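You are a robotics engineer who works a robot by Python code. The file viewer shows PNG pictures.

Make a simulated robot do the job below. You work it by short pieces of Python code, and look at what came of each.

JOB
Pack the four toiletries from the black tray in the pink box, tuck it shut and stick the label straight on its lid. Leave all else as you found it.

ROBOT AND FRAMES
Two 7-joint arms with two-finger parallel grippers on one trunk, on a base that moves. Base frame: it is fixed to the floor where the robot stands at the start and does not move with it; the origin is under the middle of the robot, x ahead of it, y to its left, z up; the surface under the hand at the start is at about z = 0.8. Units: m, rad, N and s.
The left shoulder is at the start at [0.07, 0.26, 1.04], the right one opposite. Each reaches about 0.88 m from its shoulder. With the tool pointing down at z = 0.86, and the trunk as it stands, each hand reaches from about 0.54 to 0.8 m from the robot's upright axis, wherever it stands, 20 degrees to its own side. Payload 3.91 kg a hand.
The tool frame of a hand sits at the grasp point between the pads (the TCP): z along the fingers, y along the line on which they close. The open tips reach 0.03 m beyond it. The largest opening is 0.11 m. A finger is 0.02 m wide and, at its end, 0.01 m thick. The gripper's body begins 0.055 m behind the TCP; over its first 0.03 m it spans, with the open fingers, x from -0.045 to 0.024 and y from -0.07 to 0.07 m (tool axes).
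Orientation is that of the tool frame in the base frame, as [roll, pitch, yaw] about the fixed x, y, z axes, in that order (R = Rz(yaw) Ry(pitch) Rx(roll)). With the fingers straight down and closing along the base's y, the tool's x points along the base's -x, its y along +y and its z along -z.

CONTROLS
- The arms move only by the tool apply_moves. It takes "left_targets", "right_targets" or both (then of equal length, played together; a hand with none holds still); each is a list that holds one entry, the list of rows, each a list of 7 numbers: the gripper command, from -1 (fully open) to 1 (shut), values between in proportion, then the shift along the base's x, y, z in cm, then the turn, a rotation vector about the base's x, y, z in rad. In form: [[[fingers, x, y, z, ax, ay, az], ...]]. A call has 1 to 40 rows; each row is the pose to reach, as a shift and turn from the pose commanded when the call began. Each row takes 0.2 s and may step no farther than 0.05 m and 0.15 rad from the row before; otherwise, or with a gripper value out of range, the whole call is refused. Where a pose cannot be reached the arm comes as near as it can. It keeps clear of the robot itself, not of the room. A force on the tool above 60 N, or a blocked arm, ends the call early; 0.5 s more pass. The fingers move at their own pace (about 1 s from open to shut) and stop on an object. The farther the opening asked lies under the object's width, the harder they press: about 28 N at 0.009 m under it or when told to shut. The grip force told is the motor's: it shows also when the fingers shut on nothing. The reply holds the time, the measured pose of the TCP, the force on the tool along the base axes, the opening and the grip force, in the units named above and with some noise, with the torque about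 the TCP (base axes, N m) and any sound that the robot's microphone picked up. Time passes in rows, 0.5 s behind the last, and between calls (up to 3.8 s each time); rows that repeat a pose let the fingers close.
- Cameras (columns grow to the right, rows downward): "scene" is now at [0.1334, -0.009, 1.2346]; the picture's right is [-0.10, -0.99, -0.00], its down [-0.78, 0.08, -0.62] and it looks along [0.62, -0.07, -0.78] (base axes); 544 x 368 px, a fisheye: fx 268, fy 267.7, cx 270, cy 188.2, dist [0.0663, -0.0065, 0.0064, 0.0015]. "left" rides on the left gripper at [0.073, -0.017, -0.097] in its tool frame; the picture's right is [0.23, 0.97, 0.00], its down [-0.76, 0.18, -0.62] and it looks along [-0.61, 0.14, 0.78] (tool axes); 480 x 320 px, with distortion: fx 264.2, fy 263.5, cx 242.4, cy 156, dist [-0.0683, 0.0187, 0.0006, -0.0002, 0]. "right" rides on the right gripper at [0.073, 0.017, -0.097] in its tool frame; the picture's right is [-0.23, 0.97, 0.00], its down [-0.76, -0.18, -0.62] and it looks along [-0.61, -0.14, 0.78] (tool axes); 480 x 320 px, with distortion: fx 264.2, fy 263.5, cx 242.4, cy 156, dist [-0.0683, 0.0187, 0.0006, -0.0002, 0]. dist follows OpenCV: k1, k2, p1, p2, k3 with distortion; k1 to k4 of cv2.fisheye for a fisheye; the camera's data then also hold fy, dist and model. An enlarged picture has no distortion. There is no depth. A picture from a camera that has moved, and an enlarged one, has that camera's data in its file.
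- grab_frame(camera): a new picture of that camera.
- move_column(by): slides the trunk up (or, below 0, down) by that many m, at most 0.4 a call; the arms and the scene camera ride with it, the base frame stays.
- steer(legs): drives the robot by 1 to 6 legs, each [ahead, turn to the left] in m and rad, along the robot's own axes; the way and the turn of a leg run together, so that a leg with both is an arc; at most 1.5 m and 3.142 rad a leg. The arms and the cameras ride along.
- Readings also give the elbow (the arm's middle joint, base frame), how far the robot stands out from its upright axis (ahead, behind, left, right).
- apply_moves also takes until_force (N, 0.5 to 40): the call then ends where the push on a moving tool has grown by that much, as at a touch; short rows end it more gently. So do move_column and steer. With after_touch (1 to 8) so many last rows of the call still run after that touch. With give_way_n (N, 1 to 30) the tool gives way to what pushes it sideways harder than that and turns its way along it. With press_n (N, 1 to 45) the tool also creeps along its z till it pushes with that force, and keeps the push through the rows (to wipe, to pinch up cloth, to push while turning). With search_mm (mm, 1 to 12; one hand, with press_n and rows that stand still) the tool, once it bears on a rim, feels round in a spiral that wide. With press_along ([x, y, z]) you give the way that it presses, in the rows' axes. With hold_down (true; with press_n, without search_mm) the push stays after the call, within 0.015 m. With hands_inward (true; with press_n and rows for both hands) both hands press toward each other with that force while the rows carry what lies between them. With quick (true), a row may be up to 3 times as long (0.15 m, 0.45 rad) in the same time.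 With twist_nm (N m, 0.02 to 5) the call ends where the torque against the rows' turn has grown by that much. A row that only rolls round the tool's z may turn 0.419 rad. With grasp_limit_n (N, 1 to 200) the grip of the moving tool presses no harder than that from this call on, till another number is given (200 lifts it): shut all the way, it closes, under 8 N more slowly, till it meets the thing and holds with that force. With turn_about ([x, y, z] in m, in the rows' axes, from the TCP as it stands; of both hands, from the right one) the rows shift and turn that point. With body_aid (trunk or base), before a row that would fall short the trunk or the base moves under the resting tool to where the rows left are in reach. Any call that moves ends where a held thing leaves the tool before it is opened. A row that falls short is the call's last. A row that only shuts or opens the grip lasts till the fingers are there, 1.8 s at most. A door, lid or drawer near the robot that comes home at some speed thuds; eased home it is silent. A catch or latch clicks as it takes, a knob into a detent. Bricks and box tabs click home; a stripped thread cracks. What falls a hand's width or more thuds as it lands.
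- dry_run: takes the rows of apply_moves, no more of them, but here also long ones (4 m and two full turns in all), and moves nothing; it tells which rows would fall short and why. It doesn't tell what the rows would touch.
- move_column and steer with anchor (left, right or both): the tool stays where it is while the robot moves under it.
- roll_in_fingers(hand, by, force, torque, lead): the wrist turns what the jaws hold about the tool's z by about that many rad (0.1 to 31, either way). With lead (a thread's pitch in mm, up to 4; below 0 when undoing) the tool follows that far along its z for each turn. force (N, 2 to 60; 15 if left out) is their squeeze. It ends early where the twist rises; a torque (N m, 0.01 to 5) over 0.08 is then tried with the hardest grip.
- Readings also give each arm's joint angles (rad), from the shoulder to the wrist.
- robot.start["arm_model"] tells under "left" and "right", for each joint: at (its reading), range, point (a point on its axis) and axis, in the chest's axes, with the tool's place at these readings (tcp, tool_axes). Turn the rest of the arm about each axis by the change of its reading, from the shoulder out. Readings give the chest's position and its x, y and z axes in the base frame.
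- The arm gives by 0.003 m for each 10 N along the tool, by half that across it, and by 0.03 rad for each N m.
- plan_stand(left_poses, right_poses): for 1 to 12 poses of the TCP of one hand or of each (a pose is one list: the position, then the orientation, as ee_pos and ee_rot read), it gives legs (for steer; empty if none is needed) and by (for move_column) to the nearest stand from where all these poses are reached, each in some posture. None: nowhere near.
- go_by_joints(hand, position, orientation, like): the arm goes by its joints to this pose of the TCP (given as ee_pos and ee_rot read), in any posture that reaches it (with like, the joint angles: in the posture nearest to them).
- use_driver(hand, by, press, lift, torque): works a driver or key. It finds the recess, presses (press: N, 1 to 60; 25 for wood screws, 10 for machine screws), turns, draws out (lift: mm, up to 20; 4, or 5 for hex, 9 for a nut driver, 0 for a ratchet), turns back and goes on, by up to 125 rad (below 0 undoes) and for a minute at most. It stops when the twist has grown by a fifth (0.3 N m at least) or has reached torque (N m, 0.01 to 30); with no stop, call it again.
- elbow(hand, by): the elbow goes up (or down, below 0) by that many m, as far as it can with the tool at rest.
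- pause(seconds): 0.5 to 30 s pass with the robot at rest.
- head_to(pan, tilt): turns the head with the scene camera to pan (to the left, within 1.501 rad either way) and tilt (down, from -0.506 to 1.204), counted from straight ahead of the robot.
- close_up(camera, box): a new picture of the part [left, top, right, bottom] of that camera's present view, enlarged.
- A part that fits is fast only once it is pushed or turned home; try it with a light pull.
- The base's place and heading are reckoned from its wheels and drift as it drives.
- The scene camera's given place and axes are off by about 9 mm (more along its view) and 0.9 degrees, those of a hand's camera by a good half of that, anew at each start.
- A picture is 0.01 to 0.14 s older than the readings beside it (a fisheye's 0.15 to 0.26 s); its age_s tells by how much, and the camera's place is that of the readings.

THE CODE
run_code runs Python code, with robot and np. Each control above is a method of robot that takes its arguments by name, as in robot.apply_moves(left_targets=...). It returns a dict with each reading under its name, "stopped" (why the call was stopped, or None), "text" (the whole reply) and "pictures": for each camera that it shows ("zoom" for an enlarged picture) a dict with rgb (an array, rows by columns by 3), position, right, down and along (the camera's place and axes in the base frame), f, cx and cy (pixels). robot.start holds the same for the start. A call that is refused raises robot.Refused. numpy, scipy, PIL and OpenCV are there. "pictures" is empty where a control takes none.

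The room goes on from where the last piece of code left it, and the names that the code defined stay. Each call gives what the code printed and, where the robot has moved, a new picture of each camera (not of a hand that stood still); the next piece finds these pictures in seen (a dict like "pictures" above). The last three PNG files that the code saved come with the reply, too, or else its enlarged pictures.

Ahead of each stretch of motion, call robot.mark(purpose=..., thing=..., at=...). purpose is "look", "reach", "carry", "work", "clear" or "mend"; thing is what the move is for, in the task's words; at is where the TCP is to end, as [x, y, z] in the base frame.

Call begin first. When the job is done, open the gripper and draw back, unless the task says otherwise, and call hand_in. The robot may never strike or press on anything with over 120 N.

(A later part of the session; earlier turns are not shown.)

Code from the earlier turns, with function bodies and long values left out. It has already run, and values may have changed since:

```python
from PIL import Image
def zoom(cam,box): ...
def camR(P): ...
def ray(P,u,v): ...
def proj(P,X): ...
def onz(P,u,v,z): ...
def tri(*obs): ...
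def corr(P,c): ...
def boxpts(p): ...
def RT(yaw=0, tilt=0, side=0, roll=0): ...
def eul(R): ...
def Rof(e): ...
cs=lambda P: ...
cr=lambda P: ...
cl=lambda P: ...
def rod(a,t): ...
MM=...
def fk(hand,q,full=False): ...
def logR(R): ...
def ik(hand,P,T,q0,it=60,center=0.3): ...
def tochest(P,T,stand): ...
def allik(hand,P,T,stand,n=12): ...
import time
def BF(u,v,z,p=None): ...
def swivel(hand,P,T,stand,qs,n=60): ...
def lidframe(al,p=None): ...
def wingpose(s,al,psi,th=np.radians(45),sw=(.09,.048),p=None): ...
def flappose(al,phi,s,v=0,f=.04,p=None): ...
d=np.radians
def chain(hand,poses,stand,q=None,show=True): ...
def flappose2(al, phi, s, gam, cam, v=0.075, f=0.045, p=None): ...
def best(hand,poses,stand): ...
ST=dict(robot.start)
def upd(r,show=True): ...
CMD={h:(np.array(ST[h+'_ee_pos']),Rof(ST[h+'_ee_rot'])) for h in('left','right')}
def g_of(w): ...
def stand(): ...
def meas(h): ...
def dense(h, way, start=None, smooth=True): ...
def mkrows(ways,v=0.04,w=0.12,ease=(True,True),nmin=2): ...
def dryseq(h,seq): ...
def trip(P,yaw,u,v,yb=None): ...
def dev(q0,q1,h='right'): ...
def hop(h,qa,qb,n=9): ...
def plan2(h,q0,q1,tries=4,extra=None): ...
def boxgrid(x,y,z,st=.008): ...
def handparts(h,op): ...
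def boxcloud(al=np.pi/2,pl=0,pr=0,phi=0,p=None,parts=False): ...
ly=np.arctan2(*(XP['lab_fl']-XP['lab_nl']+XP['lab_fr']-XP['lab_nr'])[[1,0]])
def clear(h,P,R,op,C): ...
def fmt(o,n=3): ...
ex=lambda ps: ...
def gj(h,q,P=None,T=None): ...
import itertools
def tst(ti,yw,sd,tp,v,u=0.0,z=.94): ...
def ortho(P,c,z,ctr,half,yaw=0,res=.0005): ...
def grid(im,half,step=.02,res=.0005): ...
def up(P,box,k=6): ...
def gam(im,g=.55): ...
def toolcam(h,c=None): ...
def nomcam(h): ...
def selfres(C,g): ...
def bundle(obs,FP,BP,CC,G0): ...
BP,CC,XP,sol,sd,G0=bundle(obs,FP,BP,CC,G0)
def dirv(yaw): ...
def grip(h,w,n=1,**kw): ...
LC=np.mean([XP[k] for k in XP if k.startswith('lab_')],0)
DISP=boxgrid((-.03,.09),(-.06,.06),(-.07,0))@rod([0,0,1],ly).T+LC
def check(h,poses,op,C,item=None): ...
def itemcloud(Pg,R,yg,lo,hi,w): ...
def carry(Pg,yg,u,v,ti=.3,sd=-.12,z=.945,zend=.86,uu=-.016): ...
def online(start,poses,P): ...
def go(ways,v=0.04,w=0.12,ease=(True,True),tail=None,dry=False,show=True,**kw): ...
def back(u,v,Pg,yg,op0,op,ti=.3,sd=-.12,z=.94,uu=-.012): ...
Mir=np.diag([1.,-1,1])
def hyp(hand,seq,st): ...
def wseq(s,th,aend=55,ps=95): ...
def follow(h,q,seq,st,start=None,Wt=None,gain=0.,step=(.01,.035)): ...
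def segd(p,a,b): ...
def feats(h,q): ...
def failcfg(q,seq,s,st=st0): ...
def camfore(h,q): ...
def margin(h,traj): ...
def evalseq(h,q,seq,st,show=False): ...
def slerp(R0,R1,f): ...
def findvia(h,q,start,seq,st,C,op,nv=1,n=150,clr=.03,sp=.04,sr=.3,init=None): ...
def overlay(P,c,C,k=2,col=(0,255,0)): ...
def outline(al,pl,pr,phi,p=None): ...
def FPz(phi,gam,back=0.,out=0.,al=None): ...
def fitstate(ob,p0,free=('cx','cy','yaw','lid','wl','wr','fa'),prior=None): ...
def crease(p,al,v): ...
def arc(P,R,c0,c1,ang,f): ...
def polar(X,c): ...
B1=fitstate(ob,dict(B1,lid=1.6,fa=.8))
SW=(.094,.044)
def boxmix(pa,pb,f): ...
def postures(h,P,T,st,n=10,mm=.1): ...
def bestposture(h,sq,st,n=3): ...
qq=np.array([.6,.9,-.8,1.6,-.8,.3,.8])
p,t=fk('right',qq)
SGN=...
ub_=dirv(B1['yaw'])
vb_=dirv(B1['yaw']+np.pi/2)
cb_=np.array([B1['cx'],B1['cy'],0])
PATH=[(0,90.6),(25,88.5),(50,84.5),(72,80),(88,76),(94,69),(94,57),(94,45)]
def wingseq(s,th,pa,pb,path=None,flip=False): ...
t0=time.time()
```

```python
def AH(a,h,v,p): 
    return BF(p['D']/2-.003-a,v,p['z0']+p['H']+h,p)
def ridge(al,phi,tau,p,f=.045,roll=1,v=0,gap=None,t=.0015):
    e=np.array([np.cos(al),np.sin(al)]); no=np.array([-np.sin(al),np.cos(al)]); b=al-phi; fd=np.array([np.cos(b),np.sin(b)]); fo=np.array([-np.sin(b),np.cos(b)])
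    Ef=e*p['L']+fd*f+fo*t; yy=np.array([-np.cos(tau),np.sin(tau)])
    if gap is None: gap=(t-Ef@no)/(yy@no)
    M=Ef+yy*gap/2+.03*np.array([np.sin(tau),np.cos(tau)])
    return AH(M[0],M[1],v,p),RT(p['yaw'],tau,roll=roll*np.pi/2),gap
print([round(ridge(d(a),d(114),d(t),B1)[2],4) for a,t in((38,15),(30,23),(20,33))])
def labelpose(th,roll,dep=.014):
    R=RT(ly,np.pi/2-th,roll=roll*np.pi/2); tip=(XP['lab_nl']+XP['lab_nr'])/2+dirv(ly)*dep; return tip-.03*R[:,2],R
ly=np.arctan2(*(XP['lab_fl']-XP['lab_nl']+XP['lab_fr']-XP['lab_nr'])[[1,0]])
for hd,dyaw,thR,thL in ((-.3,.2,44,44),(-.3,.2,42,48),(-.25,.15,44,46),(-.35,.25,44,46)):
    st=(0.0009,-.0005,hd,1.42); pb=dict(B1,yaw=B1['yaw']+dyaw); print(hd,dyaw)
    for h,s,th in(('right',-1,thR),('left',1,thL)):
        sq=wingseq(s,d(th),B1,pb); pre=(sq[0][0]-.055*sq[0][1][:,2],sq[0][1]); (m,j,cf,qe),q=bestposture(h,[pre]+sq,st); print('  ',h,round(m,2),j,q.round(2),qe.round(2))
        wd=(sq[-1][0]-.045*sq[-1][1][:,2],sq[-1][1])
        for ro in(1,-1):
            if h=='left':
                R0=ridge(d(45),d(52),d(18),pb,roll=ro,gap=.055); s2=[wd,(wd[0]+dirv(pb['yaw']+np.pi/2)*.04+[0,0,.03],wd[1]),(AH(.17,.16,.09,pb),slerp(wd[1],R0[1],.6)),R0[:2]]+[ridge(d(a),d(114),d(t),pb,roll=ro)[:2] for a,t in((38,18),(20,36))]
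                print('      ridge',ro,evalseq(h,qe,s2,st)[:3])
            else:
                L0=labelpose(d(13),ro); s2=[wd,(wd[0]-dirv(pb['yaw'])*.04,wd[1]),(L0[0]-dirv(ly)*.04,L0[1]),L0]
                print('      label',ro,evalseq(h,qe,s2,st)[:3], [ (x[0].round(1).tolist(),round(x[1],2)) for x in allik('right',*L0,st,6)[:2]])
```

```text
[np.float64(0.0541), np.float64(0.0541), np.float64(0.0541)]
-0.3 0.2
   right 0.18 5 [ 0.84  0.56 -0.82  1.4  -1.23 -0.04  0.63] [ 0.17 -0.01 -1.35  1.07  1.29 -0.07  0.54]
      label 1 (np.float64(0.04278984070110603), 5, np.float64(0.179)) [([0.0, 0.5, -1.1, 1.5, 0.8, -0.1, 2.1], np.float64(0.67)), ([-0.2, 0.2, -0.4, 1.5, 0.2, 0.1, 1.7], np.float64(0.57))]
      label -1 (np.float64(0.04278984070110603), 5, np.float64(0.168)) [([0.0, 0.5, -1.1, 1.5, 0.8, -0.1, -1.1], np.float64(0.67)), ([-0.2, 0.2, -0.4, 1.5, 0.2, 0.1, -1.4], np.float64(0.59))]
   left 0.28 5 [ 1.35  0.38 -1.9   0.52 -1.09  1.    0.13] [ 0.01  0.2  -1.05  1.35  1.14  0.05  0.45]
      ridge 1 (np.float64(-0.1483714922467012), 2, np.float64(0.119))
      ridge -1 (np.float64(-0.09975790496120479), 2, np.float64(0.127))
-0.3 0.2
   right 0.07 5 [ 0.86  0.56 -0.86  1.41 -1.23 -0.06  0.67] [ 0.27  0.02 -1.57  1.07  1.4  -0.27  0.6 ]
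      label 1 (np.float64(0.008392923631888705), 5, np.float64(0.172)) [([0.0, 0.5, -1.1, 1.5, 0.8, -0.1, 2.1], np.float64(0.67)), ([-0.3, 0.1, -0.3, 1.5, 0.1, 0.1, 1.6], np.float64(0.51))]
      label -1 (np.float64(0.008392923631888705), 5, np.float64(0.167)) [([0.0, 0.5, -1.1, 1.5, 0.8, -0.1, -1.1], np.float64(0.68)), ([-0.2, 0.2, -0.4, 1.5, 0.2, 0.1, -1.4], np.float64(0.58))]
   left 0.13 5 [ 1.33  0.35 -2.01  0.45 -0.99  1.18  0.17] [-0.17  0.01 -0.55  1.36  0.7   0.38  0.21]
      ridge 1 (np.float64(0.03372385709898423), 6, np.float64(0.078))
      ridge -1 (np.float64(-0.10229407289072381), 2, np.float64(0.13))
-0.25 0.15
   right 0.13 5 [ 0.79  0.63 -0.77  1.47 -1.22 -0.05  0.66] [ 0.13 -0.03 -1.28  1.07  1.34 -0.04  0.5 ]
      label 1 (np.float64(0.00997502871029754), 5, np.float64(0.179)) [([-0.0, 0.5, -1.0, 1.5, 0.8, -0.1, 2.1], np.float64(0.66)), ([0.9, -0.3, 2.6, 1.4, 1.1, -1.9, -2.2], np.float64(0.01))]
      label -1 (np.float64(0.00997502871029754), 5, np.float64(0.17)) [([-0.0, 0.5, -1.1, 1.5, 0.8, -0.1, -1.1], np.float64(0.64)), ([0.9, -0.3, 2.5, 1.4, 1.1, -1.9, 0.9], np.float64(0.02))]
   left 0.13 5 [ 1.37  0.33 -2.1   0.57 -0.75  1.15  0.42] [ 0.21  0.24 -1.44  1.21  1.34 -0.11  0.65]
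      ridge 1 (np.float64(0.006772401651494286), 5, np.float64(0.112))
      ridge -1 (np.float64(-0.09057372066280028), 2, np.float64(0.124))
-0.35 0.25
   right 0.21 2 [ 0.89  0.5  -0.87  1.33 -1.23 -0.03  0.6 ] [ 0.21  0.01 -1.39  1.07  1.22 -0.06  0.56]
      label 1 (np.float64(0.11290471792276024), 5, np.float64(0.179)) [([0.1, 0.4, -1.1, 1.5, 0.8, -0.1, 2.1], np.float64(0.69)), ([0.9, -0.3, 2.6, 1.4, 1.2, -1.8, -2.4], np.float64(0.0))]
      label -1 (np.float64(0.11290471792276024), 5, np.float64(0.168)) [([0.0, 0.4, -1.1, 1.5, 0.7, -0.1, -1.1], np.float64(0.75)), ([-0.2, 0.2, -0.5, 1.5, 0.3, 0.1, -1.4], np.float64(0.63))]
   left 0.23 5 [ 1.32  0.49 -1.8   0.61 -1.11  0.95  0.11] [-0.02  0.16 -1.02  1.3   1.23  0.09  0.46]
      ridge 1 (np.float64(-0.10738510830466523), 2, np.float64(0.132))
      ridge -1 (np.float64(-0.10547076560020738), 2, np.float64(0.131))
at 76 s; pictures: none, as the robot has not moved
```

```python
C1=boxcloud(B1['lid'],0,0,B1['fa'],B1); C1['disp']=DISP; C1['label']=boxgrid((-.058,.058),(-.038,.038),(0,.0005),.005)@rod([0,0,1],ly).T+LC
P,R=CMD['right']; worst=9
for a in np.linspace(0,-.33,6):
    Rz=rod([0,0,1],a); o=clear('right',Rz@P,Rz@R,.045,C1); worst=min(worst,min(o.values())); print(round(a,2),fmt(o))
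assert worst>.012
robot.mark(purpose='reach',thing='side wings of the pink box',at=(rod([0,0,1],-.33)@P).tolist())
r=upd(robot.steer(legs=[[0,-.33]]))
for h in CMD: CMD[h]=meas(h)
Gs=zoom('scene',[150,150,330,300])
```

```text
0.0 fingers-flap 33 fingers-wingR 55 fingers-lid 58
-0.07 fingers-wingR 55 fingers-flap 61 body-label 68
-0.13 fingers-wingR 60 body-label 73 body-disp 86
-0.2 fingers-wingR 81 body-label 82 body-disp 96
-0.26 body-label 94 fingers-wingR 111 body-disp 111
-0.33 body-label 113 fingers-label 118 fingers-disp 125
stopped: None
time_s: 78.4
left_ee_pos: [0.4493, -0.086, 1.5022]
left_ee_rot: [3.141, 0.001, 2.805]
left_contact_force: [0.6, -0.2, -0.1]
left_torque: [0.0, -0.01, -0.03]
left_opening: 0.1102
left_gripper_force: 0.1
left_joint angles: [2.791, 0.005, -2.368, 1.655, -0.648, 1.157, -3.005]
right_ee_pos: [0.347, -0.3606, 1.0207]
right_ee_rot: [-1.457, -0.284, -1.244]
right_contact_force: [-0.3, -0.2, -0.3]
right_torque: [0.0, -0.01, -0.01]
right_opening: 0.0453
right_gripper_force: 0.1
right_joint angles: [-0.054, 0.773, -0.798, 1.761, 0.326, 0.405, -1.269]
trunk travel left (down, up): [-0.931, 0.009]
robot x, y, heading: [-0.0024, -0.0012, -0.335]
chest position: [0.0003, -0.0014, 1.4208]
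at 78 s; pictures: scene, right, left, 304_zoom.png
```

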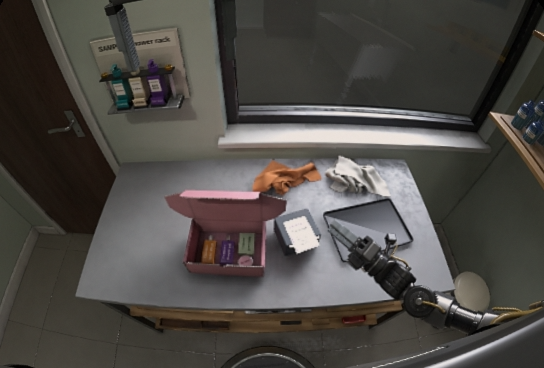

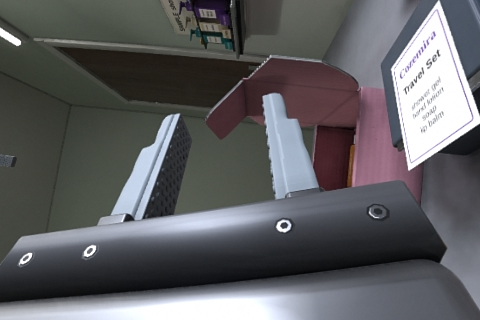

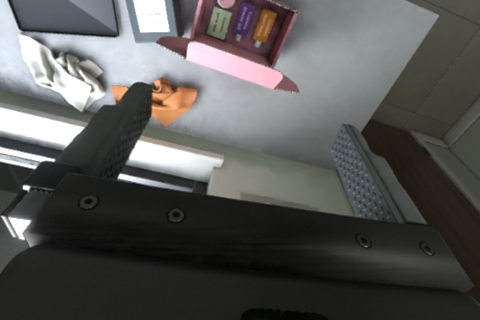

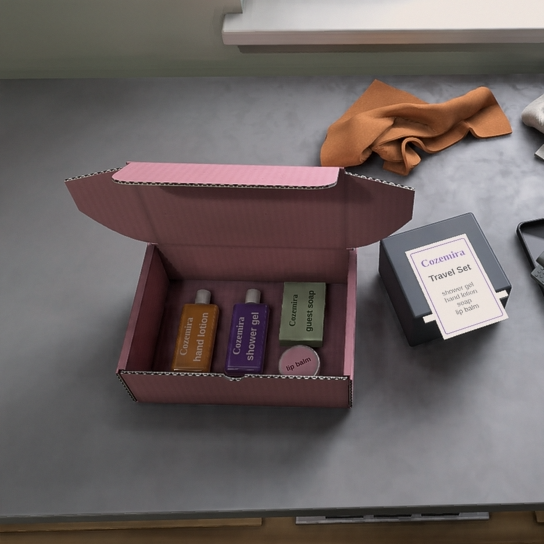

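```python
def stand():
    c=ST['chest position']; ax=np.array(ST['chest axes']); return (c[0],c[1],float(np.arctan2(ax[0][1],ax[0][0])),c[2])
st0=stand(); print(st0)
Ga=zoom('scene',[160,180,290,285]); Gb=zoom('scene',[272,200,328,260]); Gr=zoom('right',[380,0,480,180])
Image.fromarray(overlay(Ga,'s',outline(B1['lid'],B1['wl'],B1['wr'],B1['fa'],B1),2)).save('p.png')
Ls=[[XP[k] for k in('lab_fl','lab_fr','lab_nr','lab_nl','lab_fl')]]
Image.fromarray(overlay(Gb,'s',Ls,1)).save('o.png'); Image.fromarray(overlay(Gr,'r',Ls,2)).save('f.png')
```

```text
(0.0003, -0.0014, -0.33778384308518206, 1.4208)
at 78 s; pictures: p.png, o.png, f.png
```

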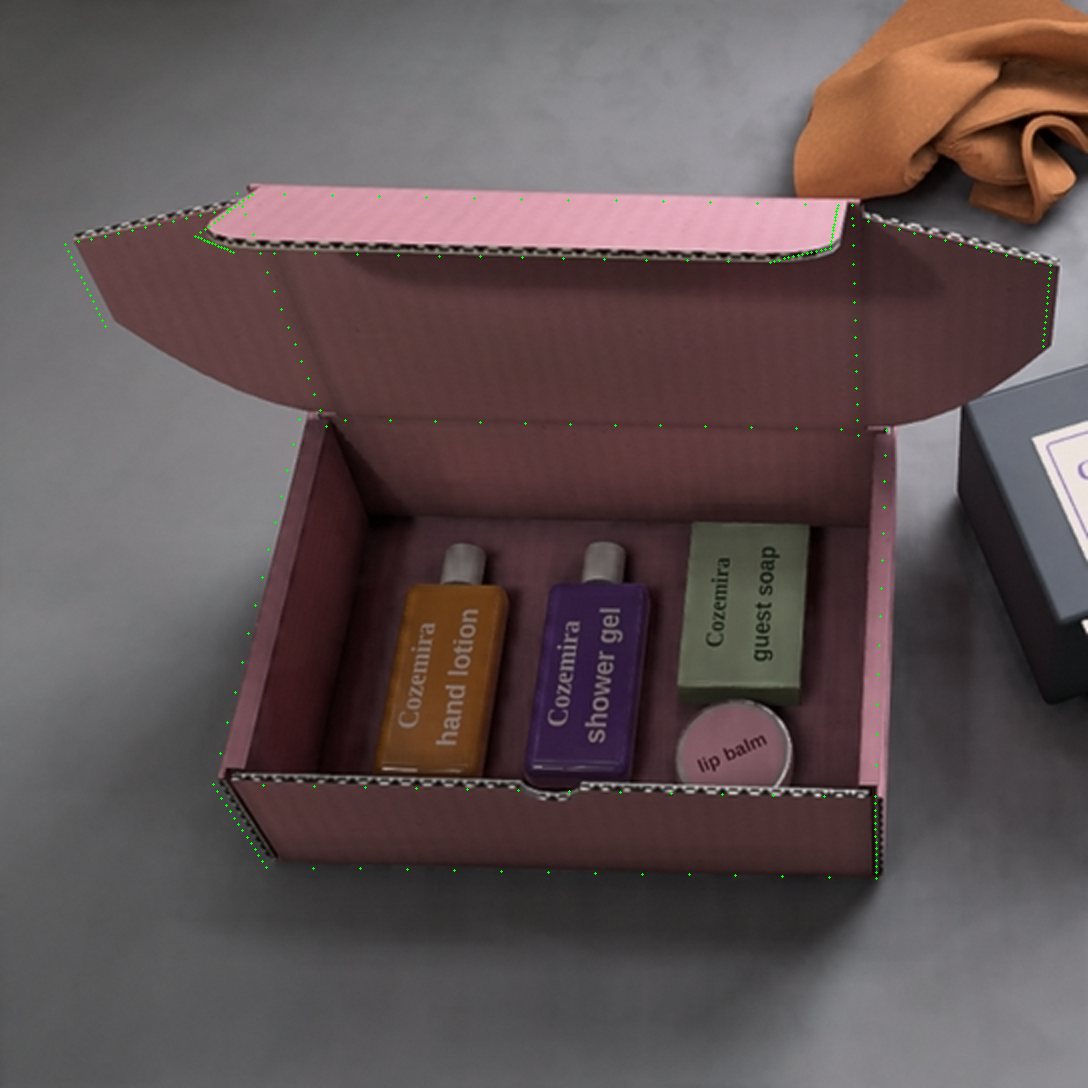

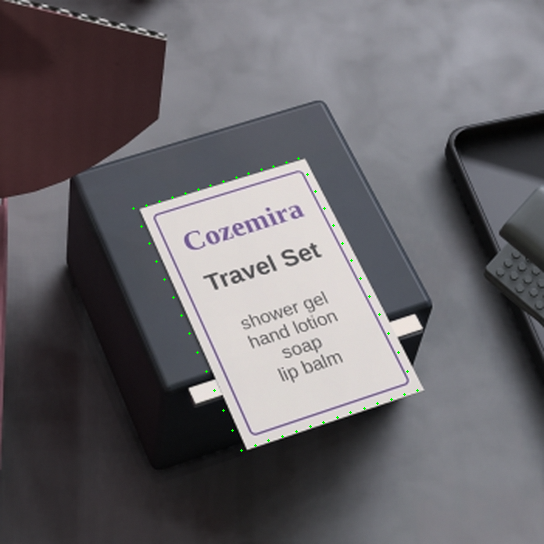

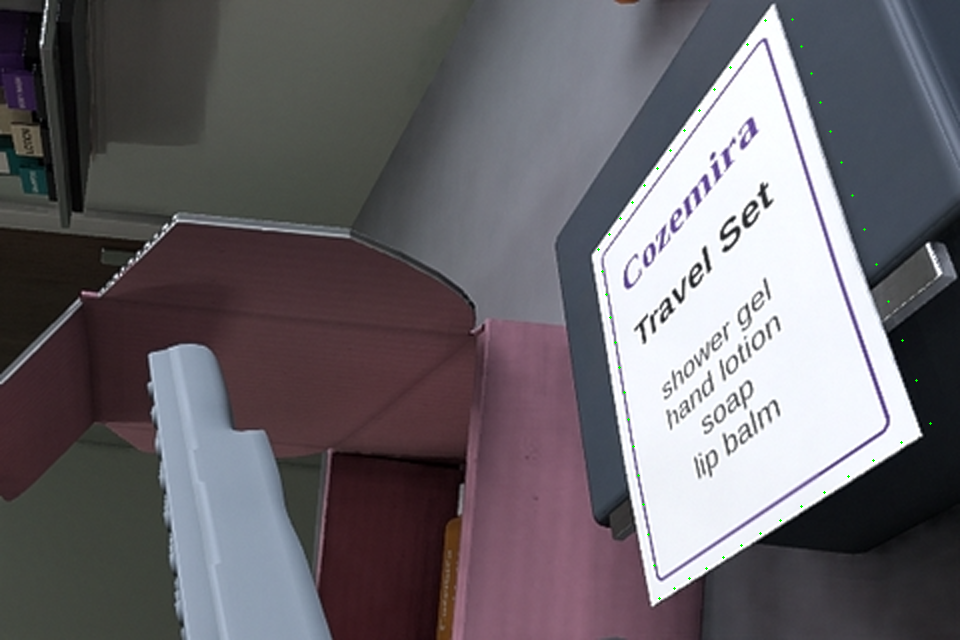

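```python
ob=[('s',Ga,n,u/2,v/2,w) for n,u,v,w in [('FLt',220,778,1),('FLb',272,859,1),('FRt',884,797,1),('FRb',881,877,1),('BLt',307,413,1),('BRt',896,429,1),('w1L',74,239,1),('w2L',113,319,1),('w1R',1059,266,1),('w2R',1050,346,1),('lid1L',248,187,.7),('lid1R',861,203,.7),('f2L',240,248,.3),('f2R',785,262,.3),('BLi',368,515,.5)]]
ob+=[('r',Gr,'w1R',177/2,220/2,1),('r',Gr,'w2R',352/2,237/2,1),('r',Gr,'lid1R',81/2,297/2,.6),('r',Gr,'BRt',485/2,320/2,.7)]
B2=fitstate(ob,B1)
LB={}
for k,a,b in (('lab_fl',(139,209),(592/2,257/2)),('lab_fr',(306,158),(775/2,5/2)),('lab_nr',(424,390),(922/2,435/2)),('lab_nl',(247,450),(651/2,606/2))):
    LB[k],e=tri((cs(Gb),*a),(cr(Gr),*b)); print(k,LB[k],e,LB[k]-XP[k])
```

```text
{'cx': 0.5199, 'cy': -0.0968, 'yaw': np.float64(-26.5), 'lid': np.float64(90.5), 'wl': np.float64(-2.4), 'wr': np.float64(0.3), 'fa': np.float64(51.6)} sd [0.001 0.    0.004 0.008 0.025 0.014 0.047] res [-0.5  0.  -0.2  0.4 -1.3 -0.2 -0.3  0.1  0.1  0.2 -0.7  0.1  0.   0.1  0.3  0.1 -0.1  1.5  0.1  1.2 -0.4  1.  -0.2  0.9 -0.   0.  -0.6 -0.  -0.   0.2  5.2
 -0.2  2.  -0.   0.6 -0.7  1.7 -0.5]
lab_fl [ 0.5111 -0.2879  0.8768] [0.9, 0.9] [-0.0037 -0.0006  0.003 ]
lab_fr [ 0.5038 -0.3636  0.8769] [1.1, 1.1] [-0.0043 -0.0005  0.0036]
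lab_nr [ 0.3911 -0.3527  0.8765] [0.6, 0.6] [-0.003  -0.0008  0.0033]
lab_nl [ 0.3982 -0.2773  0.8767] [0.5, 0.5] [-0.0029 -0.0009  0.0032]
at 78 s; pictures: none, as the robot has not moved
```

```python
qR=np.array(ST['right_joint angles']); qL=np.array(ST['left_joint angles'])
C2=boxcloud(B2['lid'],0,0,B2['fa'],B2); C2['disp']=DISP+[-.003,-.001,.003]
PATH=[(0,90.5),(25,88.5),(50,84.5),(72,80),(88,76),(94,69),(94,57),(94,45)]
t0=time.time()
for dyaw,du in ((.2,0),(.25,0),(.2,.015),(.2,-.015)):
  pb=dict(B2,yaw=B2['yaw']+dyaw,cx=B2['cx']+du*.9,cy=B2['cy']-du*.43)
  for h,s,ths in(('right',-1,(43,46)),('left',1,(42,45))):
    for th in ths:
        sq=wingseq(s,d(th),B2,pb); pre=(sq[0][0]-.05*sq[0][1][:,2],sq[0][1]); (m,j,cf,qe),q=bestposture(h,[pre]+sq,st0); print(dyaw,du,h,th,round(m,2),j,q.round(2),qe.round(2))
print(time.time()-t0)
pb=dict(B2,yaw=B2['yaw']+.22)
for h,s in(('right',-1),('left',1)):
    sq=wingseq(s,d(44),B2,pb)
    for (P,T),(b,a) in zip(sq,PATH):
        C=boxcloud(d(a),d(b),d(b),B2['fa'],boxmix(B2,pb,min(1,b/88))); C.pop('wingL' if s>0 else 'wingR'); C['disp']=C2['disp']; print(h,b,a,fmt(clear(h,P,T,.003,C),4))
```

```text
0.2 0 right 43 0.12 5 [ 0.87  0.51 -0.86  1.36 -1.23 -0.06  0.62] [ 0.24 -0.02 -1.51  1.02  1.35 -0.19  0.6 ]
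0.2 0 right 46 0.14 2 [ 0.84  0.51 -0.82  1.34 -1.21 -0.03  0.57] [ 0.13 -0.06 -1.23  1.01  1.2   0.09  0.51]
0.2 0 left 42 0.16 5 [ 1.33  0.47 -1.76  0.64 -1.14  0.83  0.13] [ 0.1   0.27 -1.26  1.36  1.31 -0.12  0.52]
0.2 0 left 45 0.31 5 [ 1.32  0.44 -1.84  0.56 -1.1   0.97  0.12] [-0.01  0.21 -1.03  1.34  1.16  0.07  0.47]
0.25 0 right 43 0.2 5 [ 0.87  0.51 -0.86  1.36 -1.23 -0.06  0.62] [ 0.23  0.02 -1.45  1.08  1.26 -0.14  0.58]
0.25 0 right 46 0.18 5 [ 0.93  0.58 -1.07  1.38 -1.04  0.08  0.67] [ 0.23 -0.01 -1.44  0.98  1.28 -0.06  0.63]
0.25 0 left 42 0.09 5 [ 1.33  0.47 -1.76  0.64 -1.14  0.83  0.13] [ 0.1   0.24 -1.28  1.33  1.37 -0.15  0.51]
0.25 0 left 45 0.25 5 [ 1.32  0.44 -1.84  0.56 -1.1   0.97  0.12] [-0.01  0.17 -1.03  1.32  1.21  0.07  0.46]
0.2 0.015 right 43 0.14 5 [ 0.87  0.51 -0.86  1.36 -1.23 -0.06  0.62] [ 0.27 -0.02 -1.51  0.98  1.33 -0.21  0.64]
0.2 0.015 right 46 0.13 2 [ 0.84  0.51 -0.82  1.34 -1.21 -0.03  0.57] [ 0.17 -0.07 -1.23  0.97  1.19  0.07  0.55]
0.2 0.015 left 42 0.14 5 [ 1.33  0.47 -1.76  0.64 -1.14  0.83  0.13] [ 0.15  0.27 -1.31  1.32  1.32 -0.17  0.55]
0.2 0.015 left 45 0.29 5 [ 1.32  0.44 -1.84  0.56 -1.1   0.97  0.12] [ 0.04  0.2  -1.06  1.3   1.17  0.04  0.5 ]
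0.2 -0.015 right 43 0.11 5 [ 0.87  0.51 -0.86  1.36 -1.23 -0.06  0.62] [ 0.21 -0.01 -1.5   1.05  1.36 -0.17  0.57]
0.2 -0.015 right 46 0.14 2 [ 0.84  0.51 -0.82  1.34 -1.21 -0.03  0.57] [ 0.1  -0.06 -1.22  1.04  1.2   0.11  0.48]
0.2 -0.015 left 42 0.18 5 [ 1.33  0.47 -1.76  0.64 -1.14  0.83  0.13] [ 0.04  0.27 -1.21  1.4   1.29 -0.08  0.48]
0.2 -0.015 left 45 0.33 5 [ 1.32  0.44 -1.84  0.56 -1.1   0.97  0.12] [-0.06  0.21 -0.99  1.38  1.14  0.11  0.44]
8.644023418426514
right 0 90.5 fingers-lid 37 fingers-flap 63 body-flap 76 body-lid 80
right 25 88.5 fingers-lid 37 body-flap 51 fingers-flap 63 body-lid 80
right 50 84.5 body-flap 30 fingers-lid 37 fingers-flap 61 wrist-flap 77
right 72 80 body-flap 18 fingers-lid 37 fingers-flap 52 wrist-flap 63
right 88 76 body-flap 15 fingers-lid 37 fingers-flap 49 wrist-flap 58
right 94 69 body-flap 11 fingers-lid 36 fingers-flap 48 wrist-flap 58
right 94 57 body-flap 11 fingers-lid 36 fingers-walls 45 fingers-flap 48
right 94 45 table 5 body-flap 11 fingers-walls 24 body-walls 33
left 0 90.5 fingers-lid 37 fingers-flap 63 body-flap 76 body-lid 80
left 25 88.5 fingers-lid 37 body-flap 51 fingers-flap 63 body-lid 80
left 50 84.5 body-flap 30 fingers-lid 37 fingers-flap 61 wrist-flap 77
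left 72 80 body-flap 18 fingers-lid 37 fingers-flap 52 wrist-flap 63
left 88 76 body-flap 15 fingers-lid 37 fingers-flap 49 wrist-flap 58
left 94 69 body-flap 11 fingers-lid 36 fingers-flap 48 wrist-flap 58
left 94 57 body-flap 11 fingers-lid 36 fingers-walls 45 fingers-flap 48
left 94 45 table 5 body-flap 11 fingers-walls 24 body-walls 33
at 78 s; pictures: none, as the robot has not moved
```

```python
SW=(.097,.043); TH=d(45); DY=.23; PATH[-1]=(94,46); PB=dict(B2,yaw=B2['yaw']+DY)
sqL=wingseq(1,TH,B2,PB); sqR=wingseq(-1,TH,B2,PB)
preL=(sqL[0][0]-.055*sqL[0][1][:,2],sqL[0][1]); preR=(sqR[0][0]-.055*sqR[0][1][:,2],sqR[0][1])
p,t=tochest(*preL,st0); q,e,m=ik('left',p,t,[1.32,.44,-1.84,.56,-1.1,.97,.12],center=0); print(q,e)
rgL=MM['left']['rg']; cand=[]
for x in swivel('left',*preL,st0,q,10):
    mm=evalseq('left',x,sqL,st0); cand.append((mm[0],x)); print(x.round(2),round(mm[0],2),mm[1],np.round(hop('left',qL,x)[:4],3))
def world(h,q):
    p,t=fk(h,q); Rz=rod([0,0,1],st0[2]); return Rz@p+[st0[0],st0[1],st0[3]],Rz@t
qLs=max(cand,key=lambda x:x[0])[1]
for s in np.linspace(0,1,8):
    P,T=world('left',qL+(qLs-qL)*s); print(P.round(3),T[:,2].round(2),fmt(clear('left',P,T,.11,C2),2))
vsR,cb=findvia('right',qR,CMD['right'],[preR]+sqR,st0,C2,.04,n=120,clr=.025); print(cb,evalseq('right',qR,vsR+[preR]+sqR,st0,True)[:3]); print(dryseq('right',vsR+[preR]+sqR))
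```

```text
[ 1.3352  0.4495 -1.8354  0.5765 -1.1154  0.965   0.1123] 1.3597399555105182e-16
[ 1.45  0.56 -2.21  0.91 -0.42  1.01  0.71] 0.0 5 [0.101 0.    0.587 4.613]
[ 1.44  0.55 -2.16  0.9  -0.5   1.01  0.65] 0.0 5 [0.102 0.    0.589 4.614]
[ 1.42  0.55 -2.11  0.87 -0.59  1.    0.58] 0.0 5 [0.104 0.    0.591 4.615]
[ 1.41  0.54 -2.06  0.85 -0.67  0.99  0.52] 0.0 5 [0.106 0.    0.593 4.616]
[ 1.39  0.54 -2.02  0.82 -0.75  0.99  0.45] 0.0 5 [0.109 0.    0.596 4.618]
[ 1.38  0.53 -1.97  0.78 -0.83  0.98  0.39] 0.0 5 [0.112 0.    0.6   4.621]
[ 1.37  0.51 -1.93  0.74 -0.9   0.97  0.32] 0.0 5 [0.116 0.    0.604 4.624]
[ 1.35  0.49 -1.89  0.69 -0.98  0.97  0.25] 0.05 5 [0.12  0.    0.608 4.627]
[ 1.34  0.47 -1.86  0.64 -1.05  0.96  0.18] 0.12 5 [0.124 0.    0.614 4.631]
[ 1.34  0.45 -1.84  0.58 -1.12  0.96  0.11] 0.22 5 [0.128 0.    0.62  4.634]
[ 1.34  0.45 -1.84  0.58 -1.12  0.96  0.11] 0.22 5 [0.128 0.    0.62  4.634]
[ 1.33  0.42 -1.83  0.51 -1.17  0.98  0.05] 0.22 5 [0.133 0.    0.625 4.637]
[ 1.32  0.39 -1.84  0.43 -1.22  1.01 -0.01] 0.04 5 [0.136 0.    0.63  4.638]
[ 1.32  0.35 -1.88  0.36 -1.25  1.06 -0.06] -0.53 4 [0.138 0.    0.633 4.635]
[ 1.32  0.32 -1.93  0.29 -1.27  1.12 -0.09] -0.54 4 [0.139 0.    0.634 4.63 ]
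[ 1.31  0.28 -2.    0.23 -1.28  1.19 -0.11] -0.52 4 [0.139 0.    0.633 4.623]
[ 1.3   0.25 -2.06  0.18 -1.28  1.26 -0.12] -0.47 4 [0.138 0.    0.631 4.616]
[ 1.29  0.23 -2.13  0.13 -1.27  1.34 -0.12] -0.5 4 [0.137 0.    0.629 4.608]
[ 1.28  0.2  -2.21  0.08 -1.26  1.42 -0.11] -0.44 4 [0.136 0.    0.627 4.601]
[ 1.26  0.18 -2.27  0.02 -1.25  1.49 -0.1 ] -0.43 4 [0.135 0.    0.625 4.595]
[ 0.449 -0.088  1.502] [-0. -0. -1.] fingers-flap 399 fingers-lid 457
[ 0.492 -0.118  1.478] [-0.12 -0.13 -0.98] fingers-flap 367 fingers-lid 424
[ 0.54  -0.134  1.443] [-0.22 -0.26 -0.94] fingers-flap 332 fingers-lid 382
[ 0.591 -0.135  1.393] [-0.3  -0.38 -0.87] fingers-flap 293 fingers-lid 322
[ 0.638 -0.117  1.325] [-0.35 -0.48 -0.81] fingers-flap 223 fingers-lid 241
[ 0.674 -0.079  1.24 ] [-0.36 -0.56 -0.75] fingers-flap 136 fingers-lid 150
[ 0.691 -0.02   1.142] [-0.34 -0.61 -0.71] fingers-flap 65 fingers-lid 77
[0.681 0.058 1.04 ] [-0.32 -0.63 -0.71] fingers-wingL 59 fingers-flap 89
    [ 0.47  -0.326  1.033] [ 0.39  0.7  -0.81  1.75 -0.31 -0.11 -0.42] 0.0 [ 0.2  -0.49 -0.27]
    [ 0.493 -0.319  1.04 ] [ 0.87  0.53 -0.87  1.37 -1.2  -0.02  0.62] 0.0 [ 0.34 -0.43 -0.2 ]
    [ 0.51  -0.284  1.001] [ 0.85  0.43 -0.92  1.25 -1.12 -0.05  0.55] 0.0 [ 0.35 -0.4  -0.22]
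    [ 0.496 -0.266  1.001] [ 0.64  0.48 -0.83  1.61 -0.89 -0.43  0.84] 0.0 [ 0.29 -0.41 -0.27]
    [ 0.484 -0.242  0.996] [ 0.43  0.43 -0.85  1.81 -0.46 -0.83  0.8 ] 0.0 [ 0.24 -0.4  -0.31]
    [ 0.479 -0.218  0.989] [ 0.34  0.31 -1.1   1.81  0.45 -0.98  0.36] 0.0 [ 0.21 -0.35 -0.34]
    [ 0.478 -0.2    0.982] [ 0.32  0.15 -1.23  1.68  1.   -0.89  0.12] 0.0 [ 0.2  -0.29 -0.36]
    [ 0.468 -0.191  0.971] [ 0.27  0.08 -1.27  1.57  1.15 -0.68  0.15] 0.0 [ 0.18 -0.26 -0.36]
    [ 0.453 -0.187  0.947] [ 0.22  0.07 -1.34  1.39  1.18 -0.36  0.32] 0.0 [ 0.16 -0.26 -0.37]
    [ 0.443 -0.185  0.924] [ 0.19 -0.   -1.36  1.09  1.24 -0.06  0.52] 0.0 [ 0.15 -0.23 -0.37]
3.7049164482292984 (np.float64(0.1999837212179001), 2, np.float64(0.133))
every row is in reach
at 78 s; pictures: scene
```

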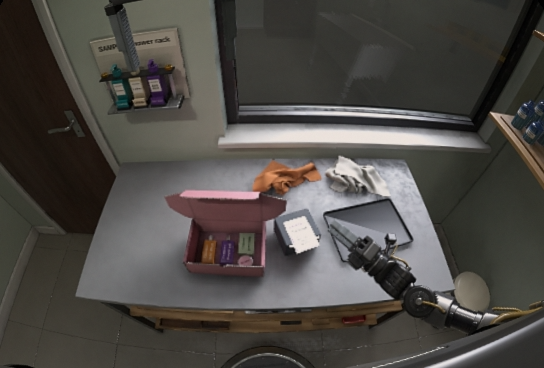

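```python
p,t=tochest(*sqL[0],st0); q,e,m=ik('left',p,t,[1.3,.44,-1.84,.6,-1.1,.9,.12],center=0); cand=[]
for x in swivel('left',*sqL[0],st0,q,14):
    mm=evalseq('left',x,sqL,st0); cand.append((mm[0],x)); print(x.round(2),round(mm[0],2),mm[1],mm[3].round(2))
qg=max(cand,key=lambda x:x[0])[1]
preL=(sqL[0][0]-.015*sqL[0][1][:,2]+[0,0,.075],sqL[0][1])
qLs=follow('left',qg,[preL],st0)[0][0][0]; print(qg,qLs,evalseq('left',qLs,sqL,st0)[:3],np.round(hop('left',qL,qLs)[:4],3))
for s in np.linspace(0,1,8):
    P,T=world('left',qL+(qLs-qL)*s); print(P.round(3),T[:,2].round(2),fmt(clear('left',P,T,.11,C2),2))
```

```text
[ 1.41  0.48 -2.4   0.93 -0.03  0.95  1.01] 0.0 5 [ 0.17  0.26 -1.42  1.29  1.47 -0.2   0.57]
[ 1.4   0.48 -2.35  0.93 -0.12  0.95  0.94] 0.0 5 [ 0.17  0.26 -1.42  1.29  1.47 -0.2   0.57]
[ 1.39  0.49 -2.29  0.92 -0.2   0.95  0.88] 0.0 5 [ 0.17  0.26 -1.42  1.29  1.47 -0.2   0.57]
[ 1.38  0.49 -2.24  0.91 -0.29  0.95  0.81] 0.0 5 [ 0.17  0.26 -1.42  1.29  1.47 -0.2   0.57]
[ 1.37  0.49 -2.18  0.9  -0.37  0.94  0.75] 0.0 5 [ 0.17  0.26 -1.42  1.29  1.47 -0.2   0.57]
[ 1.36  0.49 -2.13  0.88 -0.45  0.94  0.68] 0.0 5 [ 0.17  0.26 -1.42  1.29  1.47 -0.2   0.57]
[ 1.34  0.49 -2.08  0.86 -0.53  0.93  0.62] 0.0 5 [ 0.17  0.26 -1.42  1.29  1.47 -0.2   0.57]
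[ 1.33  0.49 -2.03  0.83 -0.61  0.92  0.55] 0.0 5 [ 0.17  0.26 -1.42  1.29  1.47 -0.2   0.57]
[ 1.31  0.48 -1.97  0.8  -0.69  0.91  0.49] 0.0 5 [ 0.17  0.26 -1.42  1.29  1.47 -0.2   0.57]
[ 1.3   0.47 -1.92  0.77 -0.77  0.9   0.42] 0.0 5 [ 0.17  0.26 -1.42  1.29  1.47 -0.2   0.57]
[ 1.29  0.46 -1.87  0.73 -0.85  0.89  0.36] 0.0 5 [ 0.17  0.26 -1.42  1.29  1.46 -0.19  0.57]
[ 1.27  0.44 -1.83  0.69 -0.92  0.88  0.29] 0.04 5 [ 0.14  0.25 -1.36  1.3   1.43 -0.16  0.55]
[ 1.26  0.42 -1.79  0.64 -0.99  0.87  0.22] 0.11 5 [ 0.09  0.24 -1.26  1.33  1.36 -0.09  0.52]
[ 1.25  0.4  -1.76  0.58 -1.06  0.87  0.15] 0.19 5 [ 0.04  0.22 -1.14  1.35  1.27 -0.02  0.47]
[ 1.25  0.4  -1.76  0.58 -1.06  0.87  0.15] 0.19 5 [ 0.04  0.22 -1.14  1.35  1.27 -0.02  0.47]
[ 1.25  0.37 -1.73  0.51 -1.12  0.87  0.09] 0.27 5 [-0.03  0.19 -0.99  1.38  1.15  0.06  0.41]
[ 1.24  0.34 -1.73  0.44 -1.17  0.89  0.02] 0.12 5 [-0.15  0.09 -0.71  1.44  0.89  0.2   0.27]
[ 1.24  0.31 -1.75  0.36 -1.2   0.93 -0.03] -0.56 5 [ 1.13  0.4  -0.58  0.17 -1.41 -0.06 -0.34]
[ 1.24  0.27 -1.8   0.28 -1.22  0.98 -0.06] -0.53 4 [ 1.06  0.33 -0.31  0.08 -0.08 -0.27  0.48]
[ 1.24  0.24 -1.86  0.22 -1.23  1.05 -0.08] -0.54 5 [ 1.07  0.34 -0.34  0.11 -0.08 -0.27  0.5 ]
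[ 1.23  0.2  -1.92  0.16 -1.23  1.12 -0.09] -0.49 4 [ 1.07  0.2   0.05  0.06 -0.01 -0.37  0.05]
[ 1.23  0.18 -1.99  0.11 -1.22  1.2  -0.08] -0.86 4 [ 1.9   1.24 -0.19  0.07 -1.39 -0.4  -0.29]
[ 1.21  0.15 -2.06  0.05 -1.21  1.27 -0.07] -0.54 4 [ 1.1   0.36 -0.3   0.04 -0.14 -0.24  0.45]
[ 1.2   0.12 -2.13  0.   -1.19  1.35 -0.05] -0.5 4 [ 1.04  0.28  0.07  0.03 -0.06 -0.29  0.05]
[ 1.18  0.1  -2.2  -0.05 -1.16  1.42 -0.03] -0.5 4 [ 1.04  0.28  0.07  0.03 -0.06 -0.29  0.05]
[ 1.16  0.08 -2.26 -0.1  -1.13  1.49  0.01] -0.5 4 [ 1.04  0.28  0.07  0.03 -0.06 -0.29  0.05]
[ 1.14  0.06 -2.31 -0.16 -1.08  1.55  0.05] -0.5 4 [ 1.04  0.28  0.07  0.03 -0.06 -0.29  0.05]
[ 1.11  0.05 -2.36 -0.21 -1.03  1.6   0.1 ] -0.5 4 [ 1.04  0.28  0.07  0.03 -0.06 -0.29  0.05]
[ 1.2468  0.3745 -1.7337  0.5115 -1.1168  0.8735  0.0854] [ 1.3306  0.5248 -1.4866  0.7707 -1.3111  0.6643  0.1307] (np.float64(0.16872826881806535), 5, np.float64(0.137)) [0.122 0.    0.569 4.66 ]
[ 0.449 -0.088  1.502] [-0. -0. -1.] fingers-flap 399 fingers-lid 457
[ 0.483 -0.123  1.478] [-0.1  -0.15 -0.98] fingers-flap 367 fingers-lid 426
[ 0.523 -0.145  1.448] [-0.19 -0.28 -0.94] fingers-flap 336 fingers-lid 390
[ 0.569 -0.149  1.407] [-0.26 -0.41 -0.87] fingers-flap 305 fingers-lid 338
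[ 0.615 -0.134  1.35 ] [-0.3  -0.51 -0.81] fingers-flap 241 fingers-lid 265
[ 0.654 -0.098  1.275] [-0.32 -0.58 -0.75] fingers-flap 158 fingers-lid 181
[ 0.674 -0.042  1.184] [-0.32 -0.62 -0.72] fingers-flap 75 fingers-lid 99
[0.668 0.033 1.087] [-0.32 -0.63 -0.71] fingers-flap 52 fingers-wingL 76
at 78 s; pictures: none, as the robot has not moved
```

```python
qg=(cand[14][1]+cand[15][1])/2
qLs=follow('left',qg,[preL],st0)[0][0][0]; print(qLs,evalseq('left',qLs,sqL,st0)[:3])
robot.mark(purpose='reach',thing='side wings of the pink box',at=sqL[0][0].tolist())
gj('left',qLs,*preL)
print('L dry:',dryseq('left',sqL))
qL=np.array(ST['left_joint angles']); st0=stand(); print(evalseq('left',qL,sqL,st0)[:3])
```

```text
[ 1.3431  0.5363 -1.5336  0.8047 -1.2642  0.6932  0.1724] (np.float64(0.21561892198997468), 5, np.float64(0.136))
None [0.667, 0.0334, 1.0862] [1.337, 0.527, -1.51, 0.78, -1.292, 0.682, 0.143] 82.3 [0.0004, -0.0015, 1.4208]
L dry: every row is in reach
(np.float64(0.18788085050986836), 5, np.float64(0.136))
at 82 s; pictures: scene, left
```

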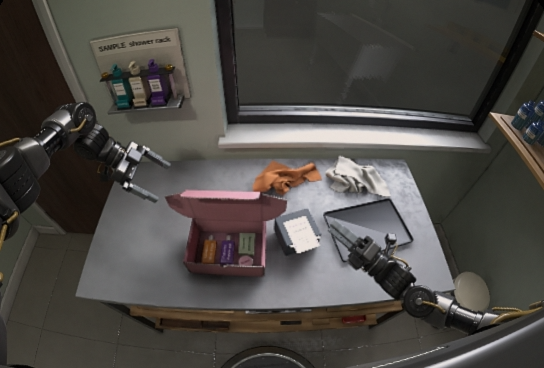

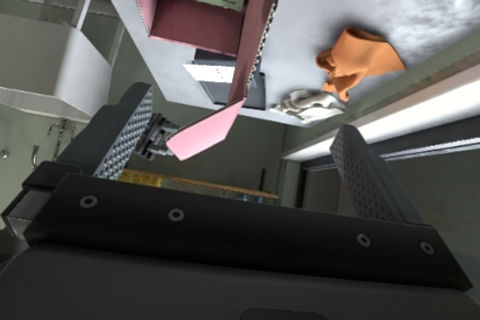

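```python
Hl=robot.grab_frame(camera='left')['pictures']['left']
Image.fromarray(overlay(Hl,'l',outline(B2['lid'],0,0,B2['fa'],B2),2)).save('o.png')
PL,TL=sqL[0]; PR,TR=sqR[0]
wl_=[(preL[0]+[0,0,-.012],TL,.05),(PL-.012*TL[:,2]+[0,0,.035],TL,.03),(PL,TL,.024)]
wr_=[(*vsR[0],.04),(*preR,.03),(PR,TR,.024)]
ps=go({'left':wl_,'right':wr_},v=.03,dry=True)
print(check('left',ps['left'],.024,C2)); print(check('right',ps['right'],.03,C2))
qR=np.array(ST['right_joint angles'])
for h,q,sq in(('left',qL,sqL),('right',qR,sqR)): print(h,evalseq(h,q,ps[h]+sq,st0)[:3])
```

```text
20 rows; DRY: every row is in reach
fingers-wingL 12@17 | fingers-lid 38@19 | fingers-flap 50@15 | body-wingL 53@19 | body-flap 76@19 | body-lid 82@19
fingers-wingR 14@17 | fingers-lid 39@19 | body-wingR 53@19 | fingers-flap 62@19 | body-flap 76@19 | body-lid 82@19
left (np.float64(0.17439960438515234), 5, np.float64(0.136))
right (np.float64(0.19967229934374434), 2, np.float64(0.133))
at 82 s; pictures: scene, o.png
```

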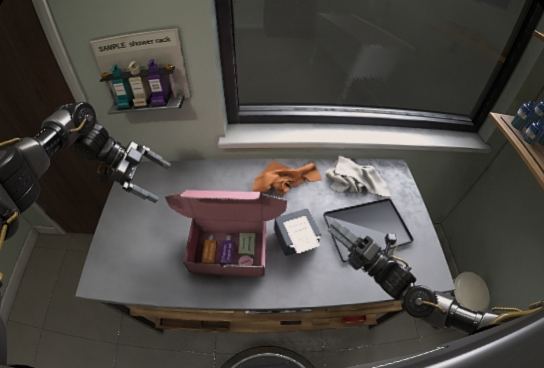

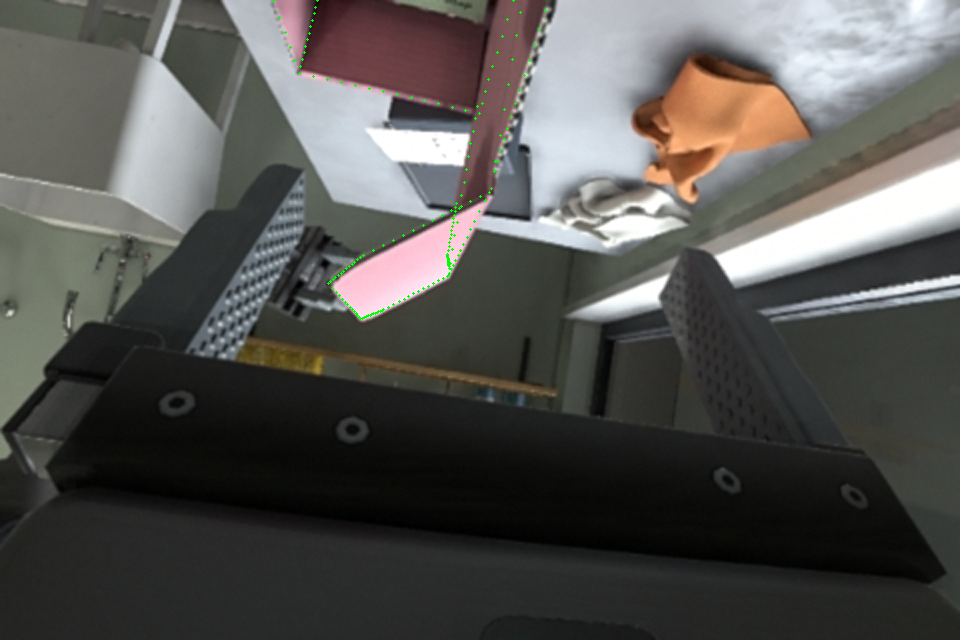

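```python
robot.mark(purpose='reach',thing='side wings of the pink box',at=PR.tolist())
r=go({'left':wl_,'right':wr_},v=.03)
Hl=zoom('left',[170,0,330,190]); Hr=zoom('right',[140,0,300,190]); Ga=zoom('scene',[130,150,320,290])
OL=outline(B2['lid'],0,0,B2['fa'],B2)
Image.fromarray(overlay(Hl,'l',OL,2)).save('o.png'); Image.fromarray(overlay(Hr,'r',OL,2)).save('f.png'); Image.fromarray(overlay(Ga,'s',OL,2)).save('p.png')
```

```text
left stopped:  pos [0.6634 0.0238 1.0004] err mm [ 0.1  0.2 -1. ] rot err [-0.002  0.004 -0.002] F [0.5, -0.5, -0.1] tq [0.02, 0.01, -0.01] open 0.0237 grip 0.2 q [1.253, 0.377, -1.775, 0.531, -1.072, 0.902, 0.129] chest 1.4208
right stopped:  pos [ 0.5089 -0.2813  1.0009] err mm [-1.3  2.6 -0.5] rot err [-0.002  0.001  0.004] F [-0.7, -0.5, 0.2] tq [0.01, 0.0, -0.03] open 0.0238 grip 0.1 q [0.845, 0.431, -0.911, 1.251, -1.131, -0.058, 0.543] chest 1.4208
at 87 s; pictures: scene, right, left, o.png, f.png, p.png
```

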